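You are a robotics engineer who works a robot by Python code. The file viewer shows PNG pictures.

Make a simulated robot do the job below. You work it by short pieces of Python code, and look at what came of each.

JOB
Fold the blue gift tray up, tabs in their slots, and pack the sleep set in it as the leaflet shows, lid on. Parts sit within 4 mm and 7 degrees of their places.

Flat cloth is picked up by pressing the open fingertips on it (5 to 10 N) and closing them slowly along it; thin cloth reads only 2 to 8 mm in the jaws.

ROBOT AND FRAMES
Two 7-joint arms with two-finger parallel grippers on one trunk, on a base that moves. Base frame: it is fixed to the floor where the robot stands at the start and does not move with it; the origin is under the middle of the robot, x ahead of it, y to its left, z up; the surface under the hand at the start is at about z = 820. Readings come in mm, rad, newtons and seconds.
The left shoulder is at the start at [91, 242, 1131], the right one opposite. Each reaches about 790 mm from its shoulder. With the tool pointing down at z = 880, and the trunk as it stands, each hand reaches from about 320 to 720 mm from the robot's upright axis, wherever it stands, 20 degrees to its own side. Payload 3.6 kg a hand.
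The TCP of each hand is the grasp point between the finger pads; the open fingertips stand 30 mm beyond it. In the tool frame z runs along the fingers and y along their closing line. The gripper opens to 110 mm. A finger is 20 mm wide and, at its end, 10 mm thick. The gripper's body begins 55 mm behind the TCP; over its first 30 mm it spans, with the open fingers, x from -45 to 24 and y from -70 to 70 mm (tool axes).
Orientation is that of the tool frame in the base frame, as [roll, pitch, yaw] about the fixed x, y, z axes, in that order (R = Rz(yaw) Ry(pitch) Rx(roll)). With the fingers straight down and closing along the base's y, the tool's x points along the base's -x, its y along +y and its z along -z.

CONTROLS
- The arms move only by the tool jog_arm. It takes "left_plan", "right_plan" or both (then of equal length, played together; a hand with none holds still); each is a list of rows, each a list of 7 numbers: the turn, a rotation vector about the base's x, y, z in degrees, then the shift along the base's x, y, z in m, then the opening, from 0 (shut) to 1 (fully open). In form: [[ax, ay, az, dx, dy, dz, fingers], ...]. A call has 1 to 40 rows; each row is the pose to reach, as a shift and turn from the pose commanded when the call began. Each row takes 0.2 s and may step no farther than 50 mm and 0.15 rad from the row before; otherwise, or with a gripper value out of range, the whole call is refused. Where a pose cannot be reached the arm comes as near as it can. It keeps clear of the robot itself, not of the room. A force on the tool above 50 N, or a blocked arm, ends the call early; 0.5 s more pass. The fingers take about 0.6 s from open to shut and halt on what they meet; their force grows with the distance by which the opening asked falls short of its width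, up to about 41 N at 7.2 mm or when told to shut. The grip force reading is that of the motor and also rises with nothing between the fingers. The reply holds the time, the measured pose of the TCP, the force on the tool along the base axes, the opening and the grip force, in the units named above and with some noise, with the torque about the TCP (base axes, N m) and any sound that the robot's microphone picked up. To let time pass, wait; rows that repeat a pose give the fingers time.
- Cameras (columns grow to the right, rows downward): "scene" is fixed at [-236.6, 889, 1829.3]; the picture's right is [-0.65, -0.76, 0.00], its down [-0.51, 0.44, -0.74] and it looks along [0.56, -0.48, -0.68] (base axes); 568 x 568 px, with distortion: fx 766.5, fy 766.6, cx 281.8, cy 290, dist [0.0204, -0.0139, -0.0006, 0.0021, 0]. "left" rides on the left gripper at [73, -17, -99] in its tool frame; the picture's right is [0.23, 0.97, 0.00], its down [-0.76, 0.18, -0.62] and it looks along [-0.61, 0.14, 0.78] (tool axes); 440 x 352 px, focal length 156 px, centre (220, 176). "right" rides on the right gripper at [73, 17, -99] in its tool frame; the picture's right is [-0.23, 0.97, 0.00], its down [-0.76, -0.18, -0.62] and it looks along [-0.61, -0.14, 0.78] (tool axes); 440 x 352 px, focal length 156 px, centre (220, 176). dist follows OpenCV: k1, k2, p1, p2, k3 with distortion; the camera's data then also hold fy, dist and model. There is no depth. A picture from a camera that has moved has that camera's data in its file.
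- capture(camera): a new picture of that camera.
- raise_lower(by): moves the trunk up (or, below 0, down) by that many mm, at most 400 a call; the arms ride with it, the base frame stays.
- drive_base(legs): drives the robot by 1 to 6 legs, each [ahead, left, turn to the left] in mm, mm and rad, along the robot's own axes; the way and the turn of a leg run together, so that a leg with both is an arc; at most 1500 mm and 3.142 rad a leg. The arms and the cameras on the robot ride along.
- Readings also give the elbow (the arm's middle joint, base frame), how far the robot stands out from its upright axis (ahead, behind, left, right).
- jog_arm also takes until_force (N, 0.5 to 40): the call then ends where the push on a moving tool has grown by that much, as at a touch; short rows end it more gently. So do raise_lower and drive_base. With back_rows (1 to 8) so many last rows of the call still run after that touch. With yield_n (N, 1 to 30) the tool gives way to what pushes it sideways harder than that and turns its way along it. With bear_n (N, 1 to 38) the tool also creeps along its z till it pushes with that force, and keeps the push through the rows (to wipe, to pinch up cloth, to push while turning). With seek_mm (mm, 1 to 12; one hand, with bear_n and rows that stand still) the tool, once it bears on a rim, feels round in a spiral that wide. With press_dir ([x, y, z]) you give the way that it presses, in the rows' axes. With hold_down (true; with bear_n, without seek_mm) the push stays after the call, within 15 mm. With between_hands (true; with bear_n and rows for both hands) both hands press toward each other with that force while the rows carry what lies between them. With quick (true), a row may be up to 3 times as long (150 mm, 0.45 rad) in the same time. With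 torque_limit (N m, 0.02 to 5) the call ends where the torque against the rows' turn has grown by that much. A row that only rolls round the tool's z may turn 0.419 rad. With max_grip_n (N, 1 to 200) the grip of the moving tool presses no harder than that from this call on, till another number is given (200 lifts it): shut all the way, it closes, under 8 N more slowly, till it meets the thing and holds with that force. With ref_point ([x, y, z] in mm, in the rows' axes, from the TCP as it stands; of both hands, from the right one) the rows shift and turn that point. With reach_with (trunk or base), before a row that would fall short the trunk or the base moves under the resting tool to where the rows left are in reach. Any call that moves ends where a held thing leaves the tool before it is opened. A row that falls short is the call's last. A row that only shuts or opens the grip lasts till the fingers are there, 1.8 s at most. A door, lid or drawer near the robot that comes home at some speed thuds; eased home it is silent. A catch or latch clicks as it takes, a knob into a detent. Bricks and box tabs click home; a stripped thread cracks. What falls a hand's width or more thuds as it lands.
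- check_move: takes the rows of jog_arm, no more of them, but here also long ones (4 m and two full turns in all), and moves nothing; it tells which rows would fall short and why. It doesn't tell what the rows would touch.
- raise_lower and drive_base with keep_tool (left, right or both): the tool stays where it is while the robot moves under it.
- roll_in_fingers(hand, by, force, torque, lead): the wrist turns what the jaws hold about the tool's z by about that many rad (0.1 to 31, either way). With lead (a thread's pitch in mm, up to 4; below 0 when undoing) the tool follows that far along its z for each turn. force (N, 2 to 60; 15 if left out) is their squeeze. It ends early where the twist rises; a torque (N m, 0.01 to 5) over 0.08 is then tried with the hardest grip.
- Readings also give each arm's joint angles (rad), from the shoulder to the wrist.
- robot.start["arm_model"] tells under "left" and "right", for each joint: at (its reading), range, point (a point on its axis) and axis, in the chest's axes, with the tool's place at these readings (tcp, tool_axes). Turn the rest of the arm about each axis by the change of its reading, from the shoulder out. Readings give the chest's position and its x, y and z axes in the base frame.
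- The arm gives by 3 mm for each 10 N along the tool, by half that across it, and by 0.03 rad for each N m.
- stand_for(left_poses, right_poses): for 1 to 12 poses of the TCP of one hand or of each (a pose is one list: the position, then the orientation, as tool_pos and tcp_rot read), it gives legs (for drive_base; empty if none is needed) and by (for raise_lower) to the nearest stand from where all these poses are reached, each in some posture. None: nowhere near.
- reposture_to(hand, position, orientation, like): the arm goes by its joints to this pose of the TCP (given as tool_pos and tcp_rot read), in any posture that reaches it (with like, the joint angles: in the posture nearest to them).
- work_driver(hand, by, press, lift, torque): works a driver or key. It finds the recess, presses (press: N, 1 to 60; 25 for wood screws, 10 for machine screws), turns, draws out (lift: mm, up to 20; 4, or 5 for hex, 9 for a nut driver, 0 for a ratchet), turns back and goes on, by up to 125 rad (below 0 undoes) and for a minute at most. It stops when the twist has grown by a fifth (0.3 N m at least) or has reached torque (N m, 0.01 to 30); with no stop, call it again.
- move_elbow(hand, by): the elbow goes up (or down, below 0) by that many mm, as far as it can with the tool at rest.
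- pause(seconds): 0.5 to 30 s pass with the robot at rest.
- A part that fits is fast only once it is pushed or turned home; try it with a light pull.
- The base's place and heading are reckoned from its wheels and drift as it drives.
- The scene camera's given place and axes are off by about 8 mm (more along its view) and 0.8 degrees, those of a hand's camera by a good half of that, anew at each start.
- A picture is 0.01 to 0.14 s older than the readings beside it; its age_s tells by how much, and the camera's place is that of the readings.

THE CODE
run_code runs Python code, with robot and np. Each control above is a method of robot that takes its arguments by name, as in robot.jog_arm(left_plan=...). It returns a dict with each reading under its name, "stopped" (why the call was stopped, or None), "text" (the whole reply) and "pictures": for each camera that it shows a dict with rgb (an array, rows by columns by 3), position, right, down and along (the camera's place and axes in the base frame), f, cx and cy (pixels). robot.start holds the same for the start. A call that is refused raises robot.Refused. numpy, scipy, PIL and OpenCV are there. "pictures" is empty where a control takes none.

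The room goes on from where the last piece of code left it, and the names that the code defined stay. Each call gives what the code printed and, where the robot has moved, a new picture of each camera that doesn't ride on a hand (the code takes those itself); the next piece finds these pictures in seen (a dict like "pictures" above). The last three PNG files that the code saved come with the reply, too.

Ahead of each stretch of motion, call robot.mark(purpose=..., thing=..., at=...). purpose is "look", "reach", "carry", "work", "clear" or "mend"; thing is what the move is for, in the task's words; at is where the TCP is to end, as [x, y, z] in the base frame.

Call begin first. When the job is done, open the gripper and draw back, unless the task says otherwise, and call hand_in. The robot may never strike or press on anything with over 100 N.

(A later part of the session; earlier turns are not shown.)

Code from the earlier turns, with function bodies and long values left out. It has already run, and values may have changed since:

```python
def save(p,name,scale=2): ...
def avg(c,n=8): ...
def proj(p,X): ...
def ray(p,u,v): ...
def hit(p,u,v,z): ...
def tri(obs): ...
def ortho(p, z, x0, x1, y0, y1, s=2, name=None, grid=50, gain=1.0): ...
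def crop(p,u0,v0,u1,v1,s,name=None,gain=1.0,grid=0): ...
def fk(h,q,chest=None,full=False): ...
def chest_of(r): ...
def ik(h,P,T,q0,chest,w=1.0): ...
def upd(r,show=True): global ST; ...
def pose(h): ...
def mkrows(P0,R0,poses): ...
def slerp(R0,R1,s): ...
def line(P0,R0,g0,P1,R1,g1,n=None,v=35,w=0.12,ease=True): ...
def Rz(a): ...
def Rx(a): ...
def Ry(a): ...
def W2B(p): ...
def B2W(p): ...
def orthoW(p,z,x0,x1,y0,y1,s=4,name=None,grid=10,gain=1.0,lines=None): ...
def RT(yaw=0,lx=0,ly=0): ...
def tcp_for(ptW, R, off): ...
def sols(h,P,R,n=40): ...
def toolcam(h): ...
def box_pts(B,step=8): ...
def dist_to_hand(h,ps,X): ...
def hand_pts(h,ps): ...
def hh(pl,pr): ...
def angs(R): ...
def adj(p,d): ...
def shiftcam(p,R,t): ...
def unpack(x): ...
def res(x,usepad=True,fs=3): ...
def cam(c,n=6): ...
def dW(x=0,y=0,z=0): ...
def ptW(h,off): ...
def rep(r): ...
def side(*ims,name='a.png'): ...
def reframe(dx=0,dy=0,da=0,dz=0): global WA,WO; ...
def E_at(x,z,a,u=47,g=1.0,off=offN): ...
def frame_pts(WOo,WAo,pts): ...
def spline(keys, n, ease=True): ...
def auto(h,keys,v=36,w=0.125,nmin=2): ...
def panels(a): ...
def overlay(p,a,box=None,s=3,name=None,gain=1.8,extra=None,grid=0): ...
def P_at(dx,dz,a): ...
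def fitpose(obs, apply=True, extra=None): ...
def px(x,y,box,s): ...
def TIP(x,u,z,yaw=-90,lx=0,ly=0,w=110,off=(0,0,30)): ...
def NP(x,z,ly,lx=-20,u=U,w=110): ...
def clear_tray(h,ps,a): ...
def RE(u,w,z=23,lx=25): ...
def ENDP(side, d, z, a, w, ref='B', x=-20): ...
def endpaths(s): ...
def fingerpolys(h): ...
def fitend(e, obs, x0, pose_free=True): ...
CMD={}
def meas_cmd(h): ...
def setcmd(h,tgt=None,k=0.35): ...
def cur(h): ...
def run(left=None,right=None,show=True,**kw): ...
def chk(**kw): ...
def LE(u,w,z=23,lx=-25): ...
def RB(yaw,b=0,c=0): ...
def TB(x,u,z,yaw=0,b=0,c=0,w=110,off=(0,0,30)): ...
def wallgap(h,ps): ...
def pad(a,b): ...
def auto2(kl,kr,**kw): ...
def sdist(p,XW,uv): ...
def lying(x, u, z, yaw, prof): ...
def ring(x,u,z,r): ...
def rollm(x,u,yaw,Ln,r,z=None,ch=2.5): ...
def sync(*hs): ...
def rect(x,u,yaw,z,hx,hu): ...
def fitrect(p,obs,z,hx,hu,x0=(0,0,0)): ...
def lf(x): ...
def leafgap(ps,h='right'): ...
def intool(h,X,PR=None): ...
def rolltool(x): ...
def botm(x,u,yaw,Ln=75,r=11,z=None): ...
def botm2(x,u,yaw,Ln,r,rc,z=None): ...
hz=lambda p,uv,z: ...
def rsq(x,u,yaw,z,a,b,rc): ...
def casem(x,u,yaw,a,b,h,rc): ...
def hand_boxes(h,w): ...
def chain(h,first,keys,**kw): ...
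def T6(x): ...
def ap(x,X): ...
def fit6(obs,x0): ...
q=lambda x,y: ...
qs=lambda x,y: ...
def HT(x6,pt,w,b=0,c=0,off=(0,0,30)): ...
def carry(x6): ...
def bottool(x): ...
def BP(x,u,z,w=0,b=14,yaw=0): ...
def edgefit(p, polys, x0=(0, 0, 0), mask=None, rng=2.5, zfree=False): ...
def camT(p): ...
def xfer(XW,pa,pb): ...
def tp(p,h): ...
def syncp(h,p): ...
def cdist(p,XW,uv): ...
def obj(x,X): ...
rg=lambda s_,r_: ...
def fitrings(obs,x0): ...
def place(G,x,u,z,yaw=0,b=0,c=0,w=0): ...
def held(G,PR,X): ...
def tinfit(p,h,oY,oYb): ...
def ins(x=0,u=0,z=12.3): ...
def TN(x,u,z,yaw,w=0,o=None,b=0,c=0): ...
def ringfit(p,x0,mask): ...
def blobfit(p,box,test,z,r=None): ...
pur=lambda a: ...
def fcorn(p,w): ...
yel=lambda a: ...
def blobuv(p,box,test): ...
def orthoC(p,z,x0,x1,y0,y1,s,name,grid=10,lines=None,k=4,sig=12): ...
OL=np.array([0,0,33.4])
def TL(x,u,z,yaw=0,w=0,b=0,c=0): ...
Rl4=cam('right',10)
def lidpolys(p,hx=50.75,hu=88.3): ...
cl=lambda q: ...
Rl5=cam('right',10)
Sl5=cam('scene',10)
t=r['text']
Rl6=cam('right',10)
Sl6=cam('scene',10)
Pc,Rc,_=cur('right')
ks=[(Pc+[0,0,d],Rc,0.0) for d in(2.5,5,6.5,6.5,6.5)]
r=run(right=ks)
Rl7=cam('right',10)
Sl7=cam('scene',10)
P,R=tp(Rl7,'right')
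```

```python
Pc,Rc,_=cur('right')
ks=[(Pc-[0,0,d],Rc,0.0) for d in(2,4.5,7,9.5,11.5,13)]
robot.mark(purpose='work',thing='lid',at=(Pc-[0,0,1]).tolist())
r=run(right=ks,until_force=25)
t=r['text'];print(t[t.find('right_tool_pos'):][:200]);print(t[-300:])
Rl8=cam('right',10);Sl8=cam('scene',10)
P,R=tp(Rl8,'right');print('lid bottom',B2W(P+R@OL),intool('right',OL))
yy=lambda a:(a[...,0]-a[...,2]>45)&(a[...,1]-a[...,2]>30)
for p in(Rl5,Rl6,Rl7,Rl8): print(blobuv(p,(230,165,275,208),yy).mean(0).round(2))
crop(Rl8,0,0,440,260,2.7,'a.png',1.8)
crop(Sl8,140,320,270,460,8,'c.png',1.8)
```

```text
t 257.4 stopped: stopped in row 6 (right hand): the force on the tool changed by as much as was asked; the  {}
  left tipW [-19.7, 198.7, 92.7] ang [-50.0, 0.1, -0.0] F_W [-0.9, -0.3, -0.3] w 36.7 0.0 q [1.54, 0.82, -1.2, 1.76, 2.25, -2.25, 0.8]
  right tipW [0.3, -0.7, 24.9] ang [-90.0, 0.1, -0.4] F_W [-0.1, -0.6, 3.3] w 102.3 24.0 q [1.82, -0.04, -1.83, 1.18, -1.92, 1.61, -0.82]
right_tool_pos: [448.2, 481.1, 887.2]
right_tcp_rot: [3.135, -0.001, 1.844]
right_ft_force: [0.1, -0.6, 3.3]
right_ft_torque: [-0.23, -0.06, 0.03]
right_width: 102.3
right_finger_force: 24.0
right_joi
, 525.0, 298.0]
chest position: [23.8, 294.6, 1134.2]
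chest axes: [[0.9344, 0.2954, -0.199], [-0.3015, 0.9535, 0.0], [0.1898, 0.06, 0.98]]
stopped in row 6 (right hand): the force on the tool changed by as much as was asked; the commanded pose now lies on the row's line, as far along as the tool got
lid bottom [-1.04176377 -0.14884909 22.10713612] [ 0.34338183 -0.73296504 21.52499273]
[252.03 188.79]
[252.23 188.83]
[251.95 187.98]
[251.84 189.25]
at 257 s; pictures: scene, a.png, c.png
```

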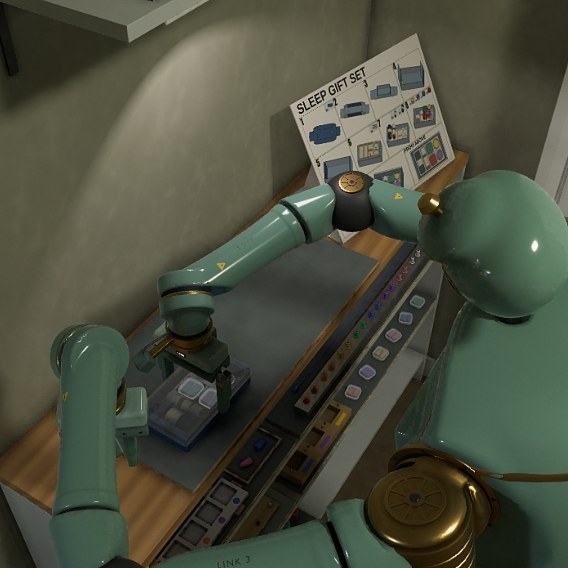

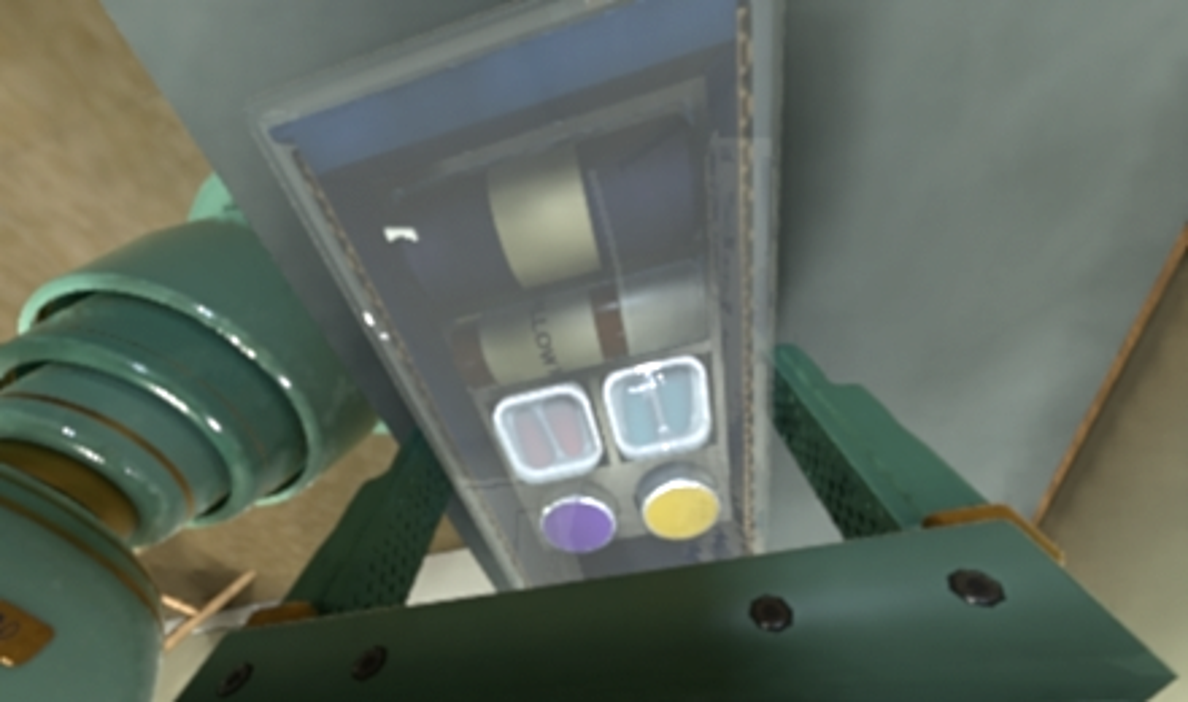

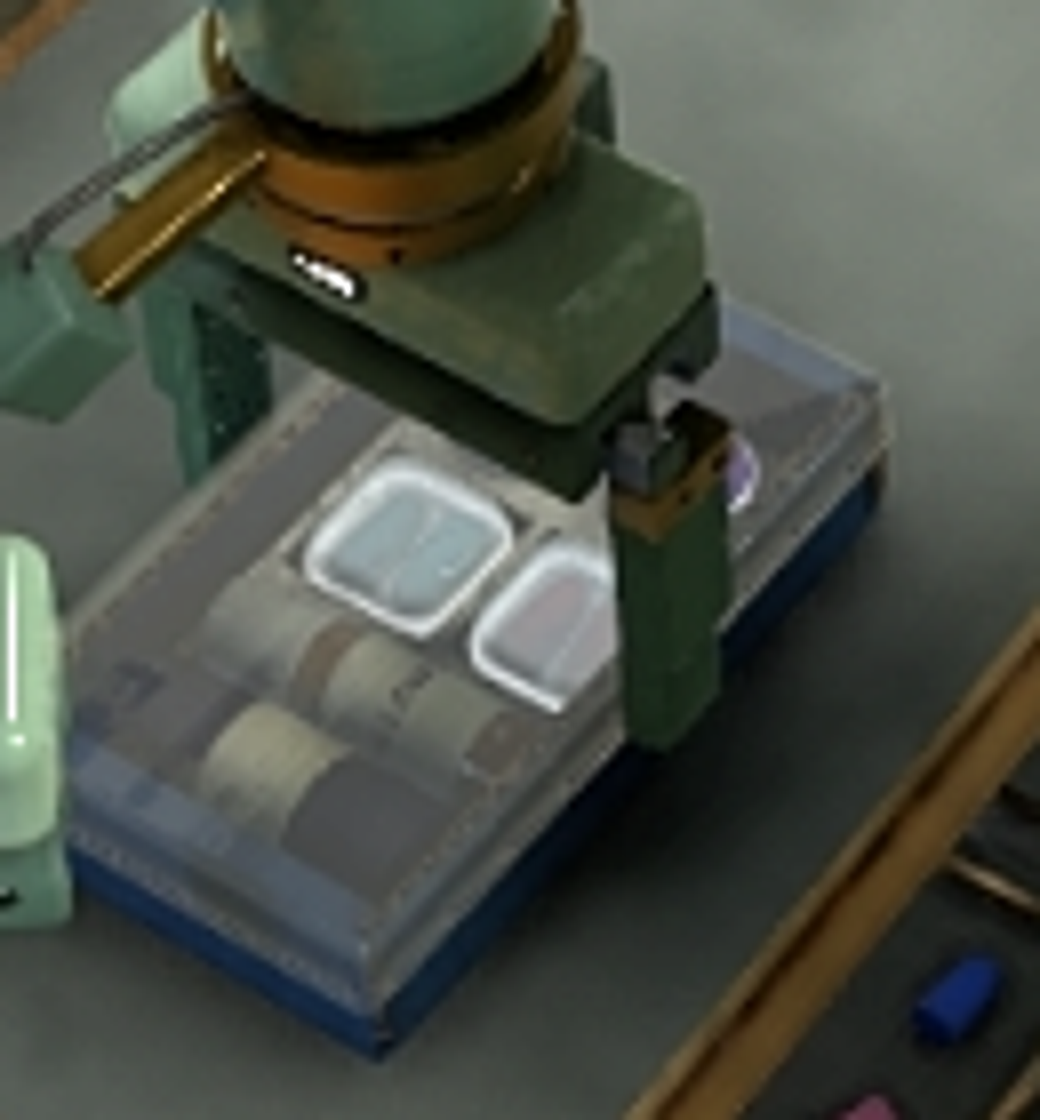

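```python
Pc,Rc,_=cur('right');tip=B2W(Pc+30*Rc[:,2])
first=[(Pc+[0,0,0.8],Rc,1.0),(Pc+[0,0,1.2],Rc,1.0),(Pc+[0,0,5],Rc,1.0),(Pc+[0,0,14],Rc,1.0),(Pc+[0,0,28],Rc,1.0)]
pr=chain('right',first,[TB(-2,-12,78,-90,w=110),TB(-12,-70,105,-90,w=110),TB(-25,-150,115,-90,w=110)],v=32)
print([B2W(p[0]+30*p[1][:,2]).round(0).tolist() for p in pr]);g=[hh(cur('left'),p) for p in pr];print(g)
c=robot.check_move(right_plan=mkrows(*CMD['right'],pr))['text'];print(c)
if min(g)>25 and 'every row' in c:
    robot.mark(purpose='clear',thing='lid',at=pr[-1][0].tolist())
    r=run(right=pr)
    Rf=cam('right',10);Sf=cam('scene',10);Lf=cam('left',10)
    crop(Rf,60,0,340,160,4,'a.png',1.8)
    crop(Sf,140,330,265,460,8,'c.png',1.8)
    crop(Lf,80,130,220,240,7,'b.png',1.8)
```

```text
[[0.0, -1.0, 25.0], [0.0, -1.0, 25.0], [0.0, -1.0, 29.0], [0.0, -1.0, 38.0], [0.0, -1.0, 52.0], [-0.0, -4.0, 65.0], [-2.0, -13.0, 79.0], [-5.0, -32.0, 92.0], [-10.0, -59.0, 102.0], [-15.0, -86.0, 108.0], [-19.0, -111.0, 112.0], [-22.0, -133.0, 114.0], [-25.0, -150.0, 115.0]]
[41.1, 41.1, 41.1, 41.1, 41.0, 43.6, 49.5, 64.3, 88.8, 113.9, 138.4, 160.4, 177.2]
every row is in reach
t 260.5 stopped:  {}
  left tipW [-19.6, 198.7, 92.2] ang [-50.0, 0.0, 0.1] F_W [0.4, 0.6, -0.6] w 36.7 0.0 q [1.53, 0.82, -1.2, 1.76, 2.25, -2.25, 0.8]
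  right tipW [-22.8, -150.7, 114.6] ang [-89.8, 0.1, 0.2] F_W [0.3, -0.2, -0.5] w 110.1 0.1 q [2.04, 0.46, -1.81, 1.71, -1.86, 1.71, -0.86]
at 260 s; pictures: scene, a.png, c.png, b.png
```

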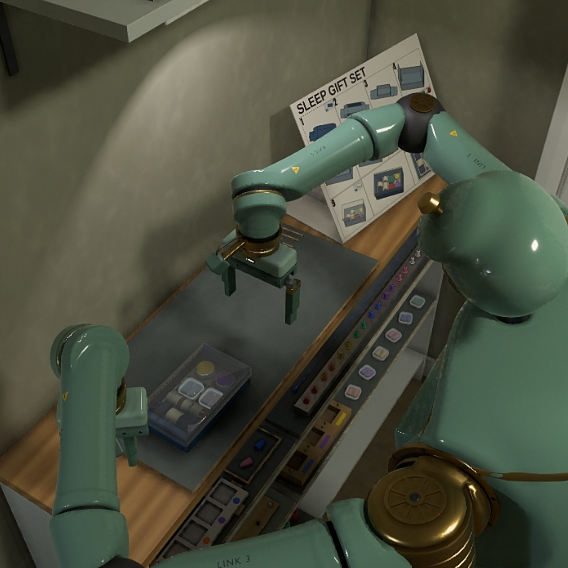

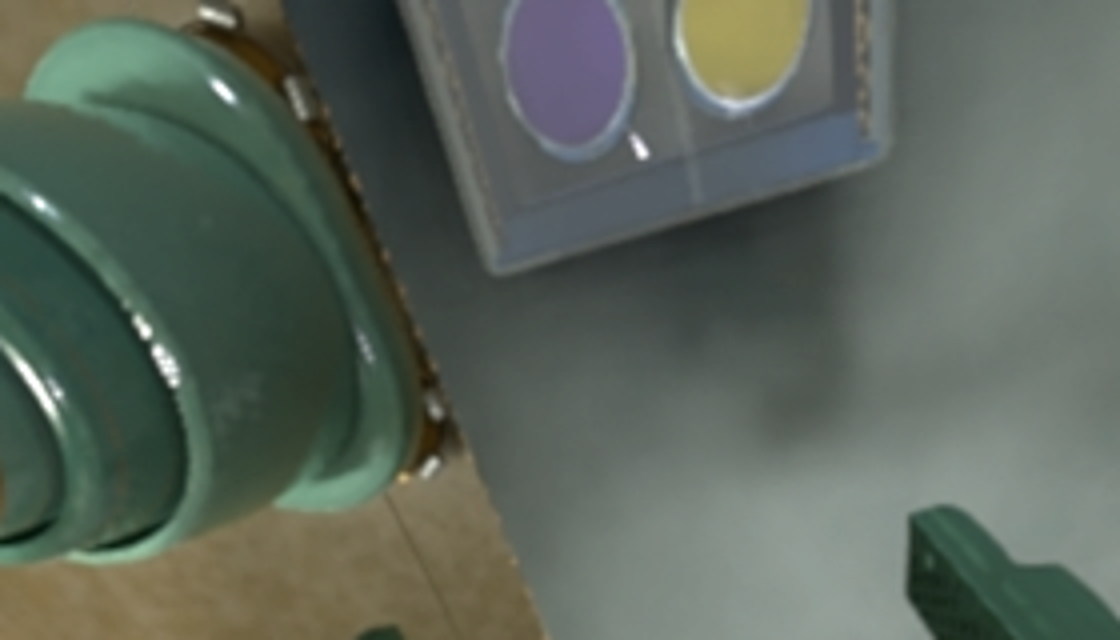

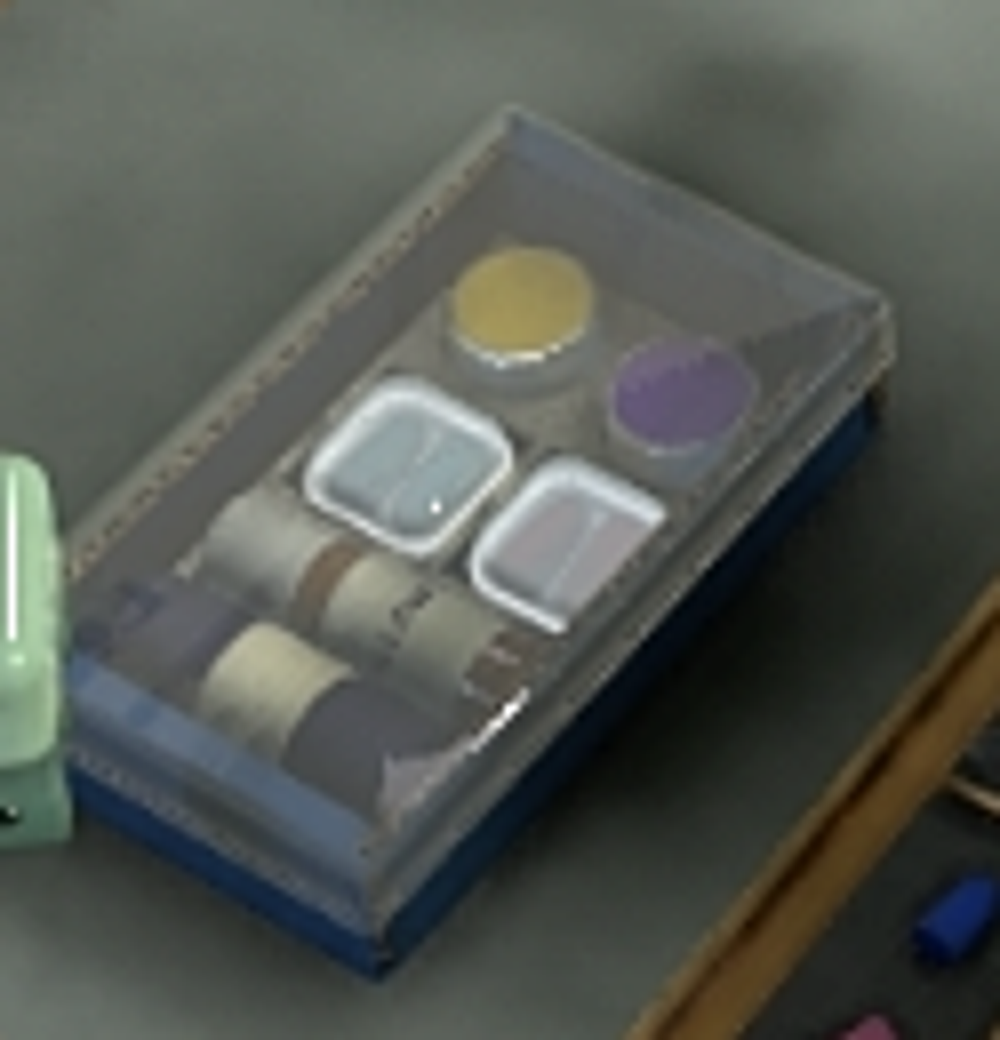

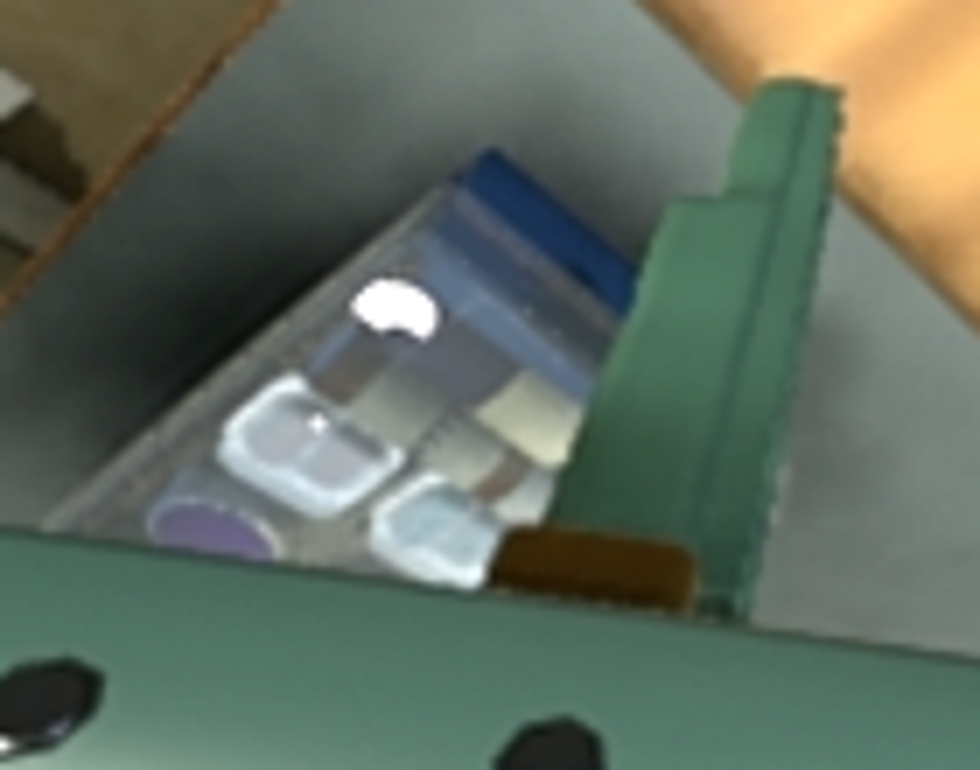

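Request:
hand_in()

```text
Handed in.
```

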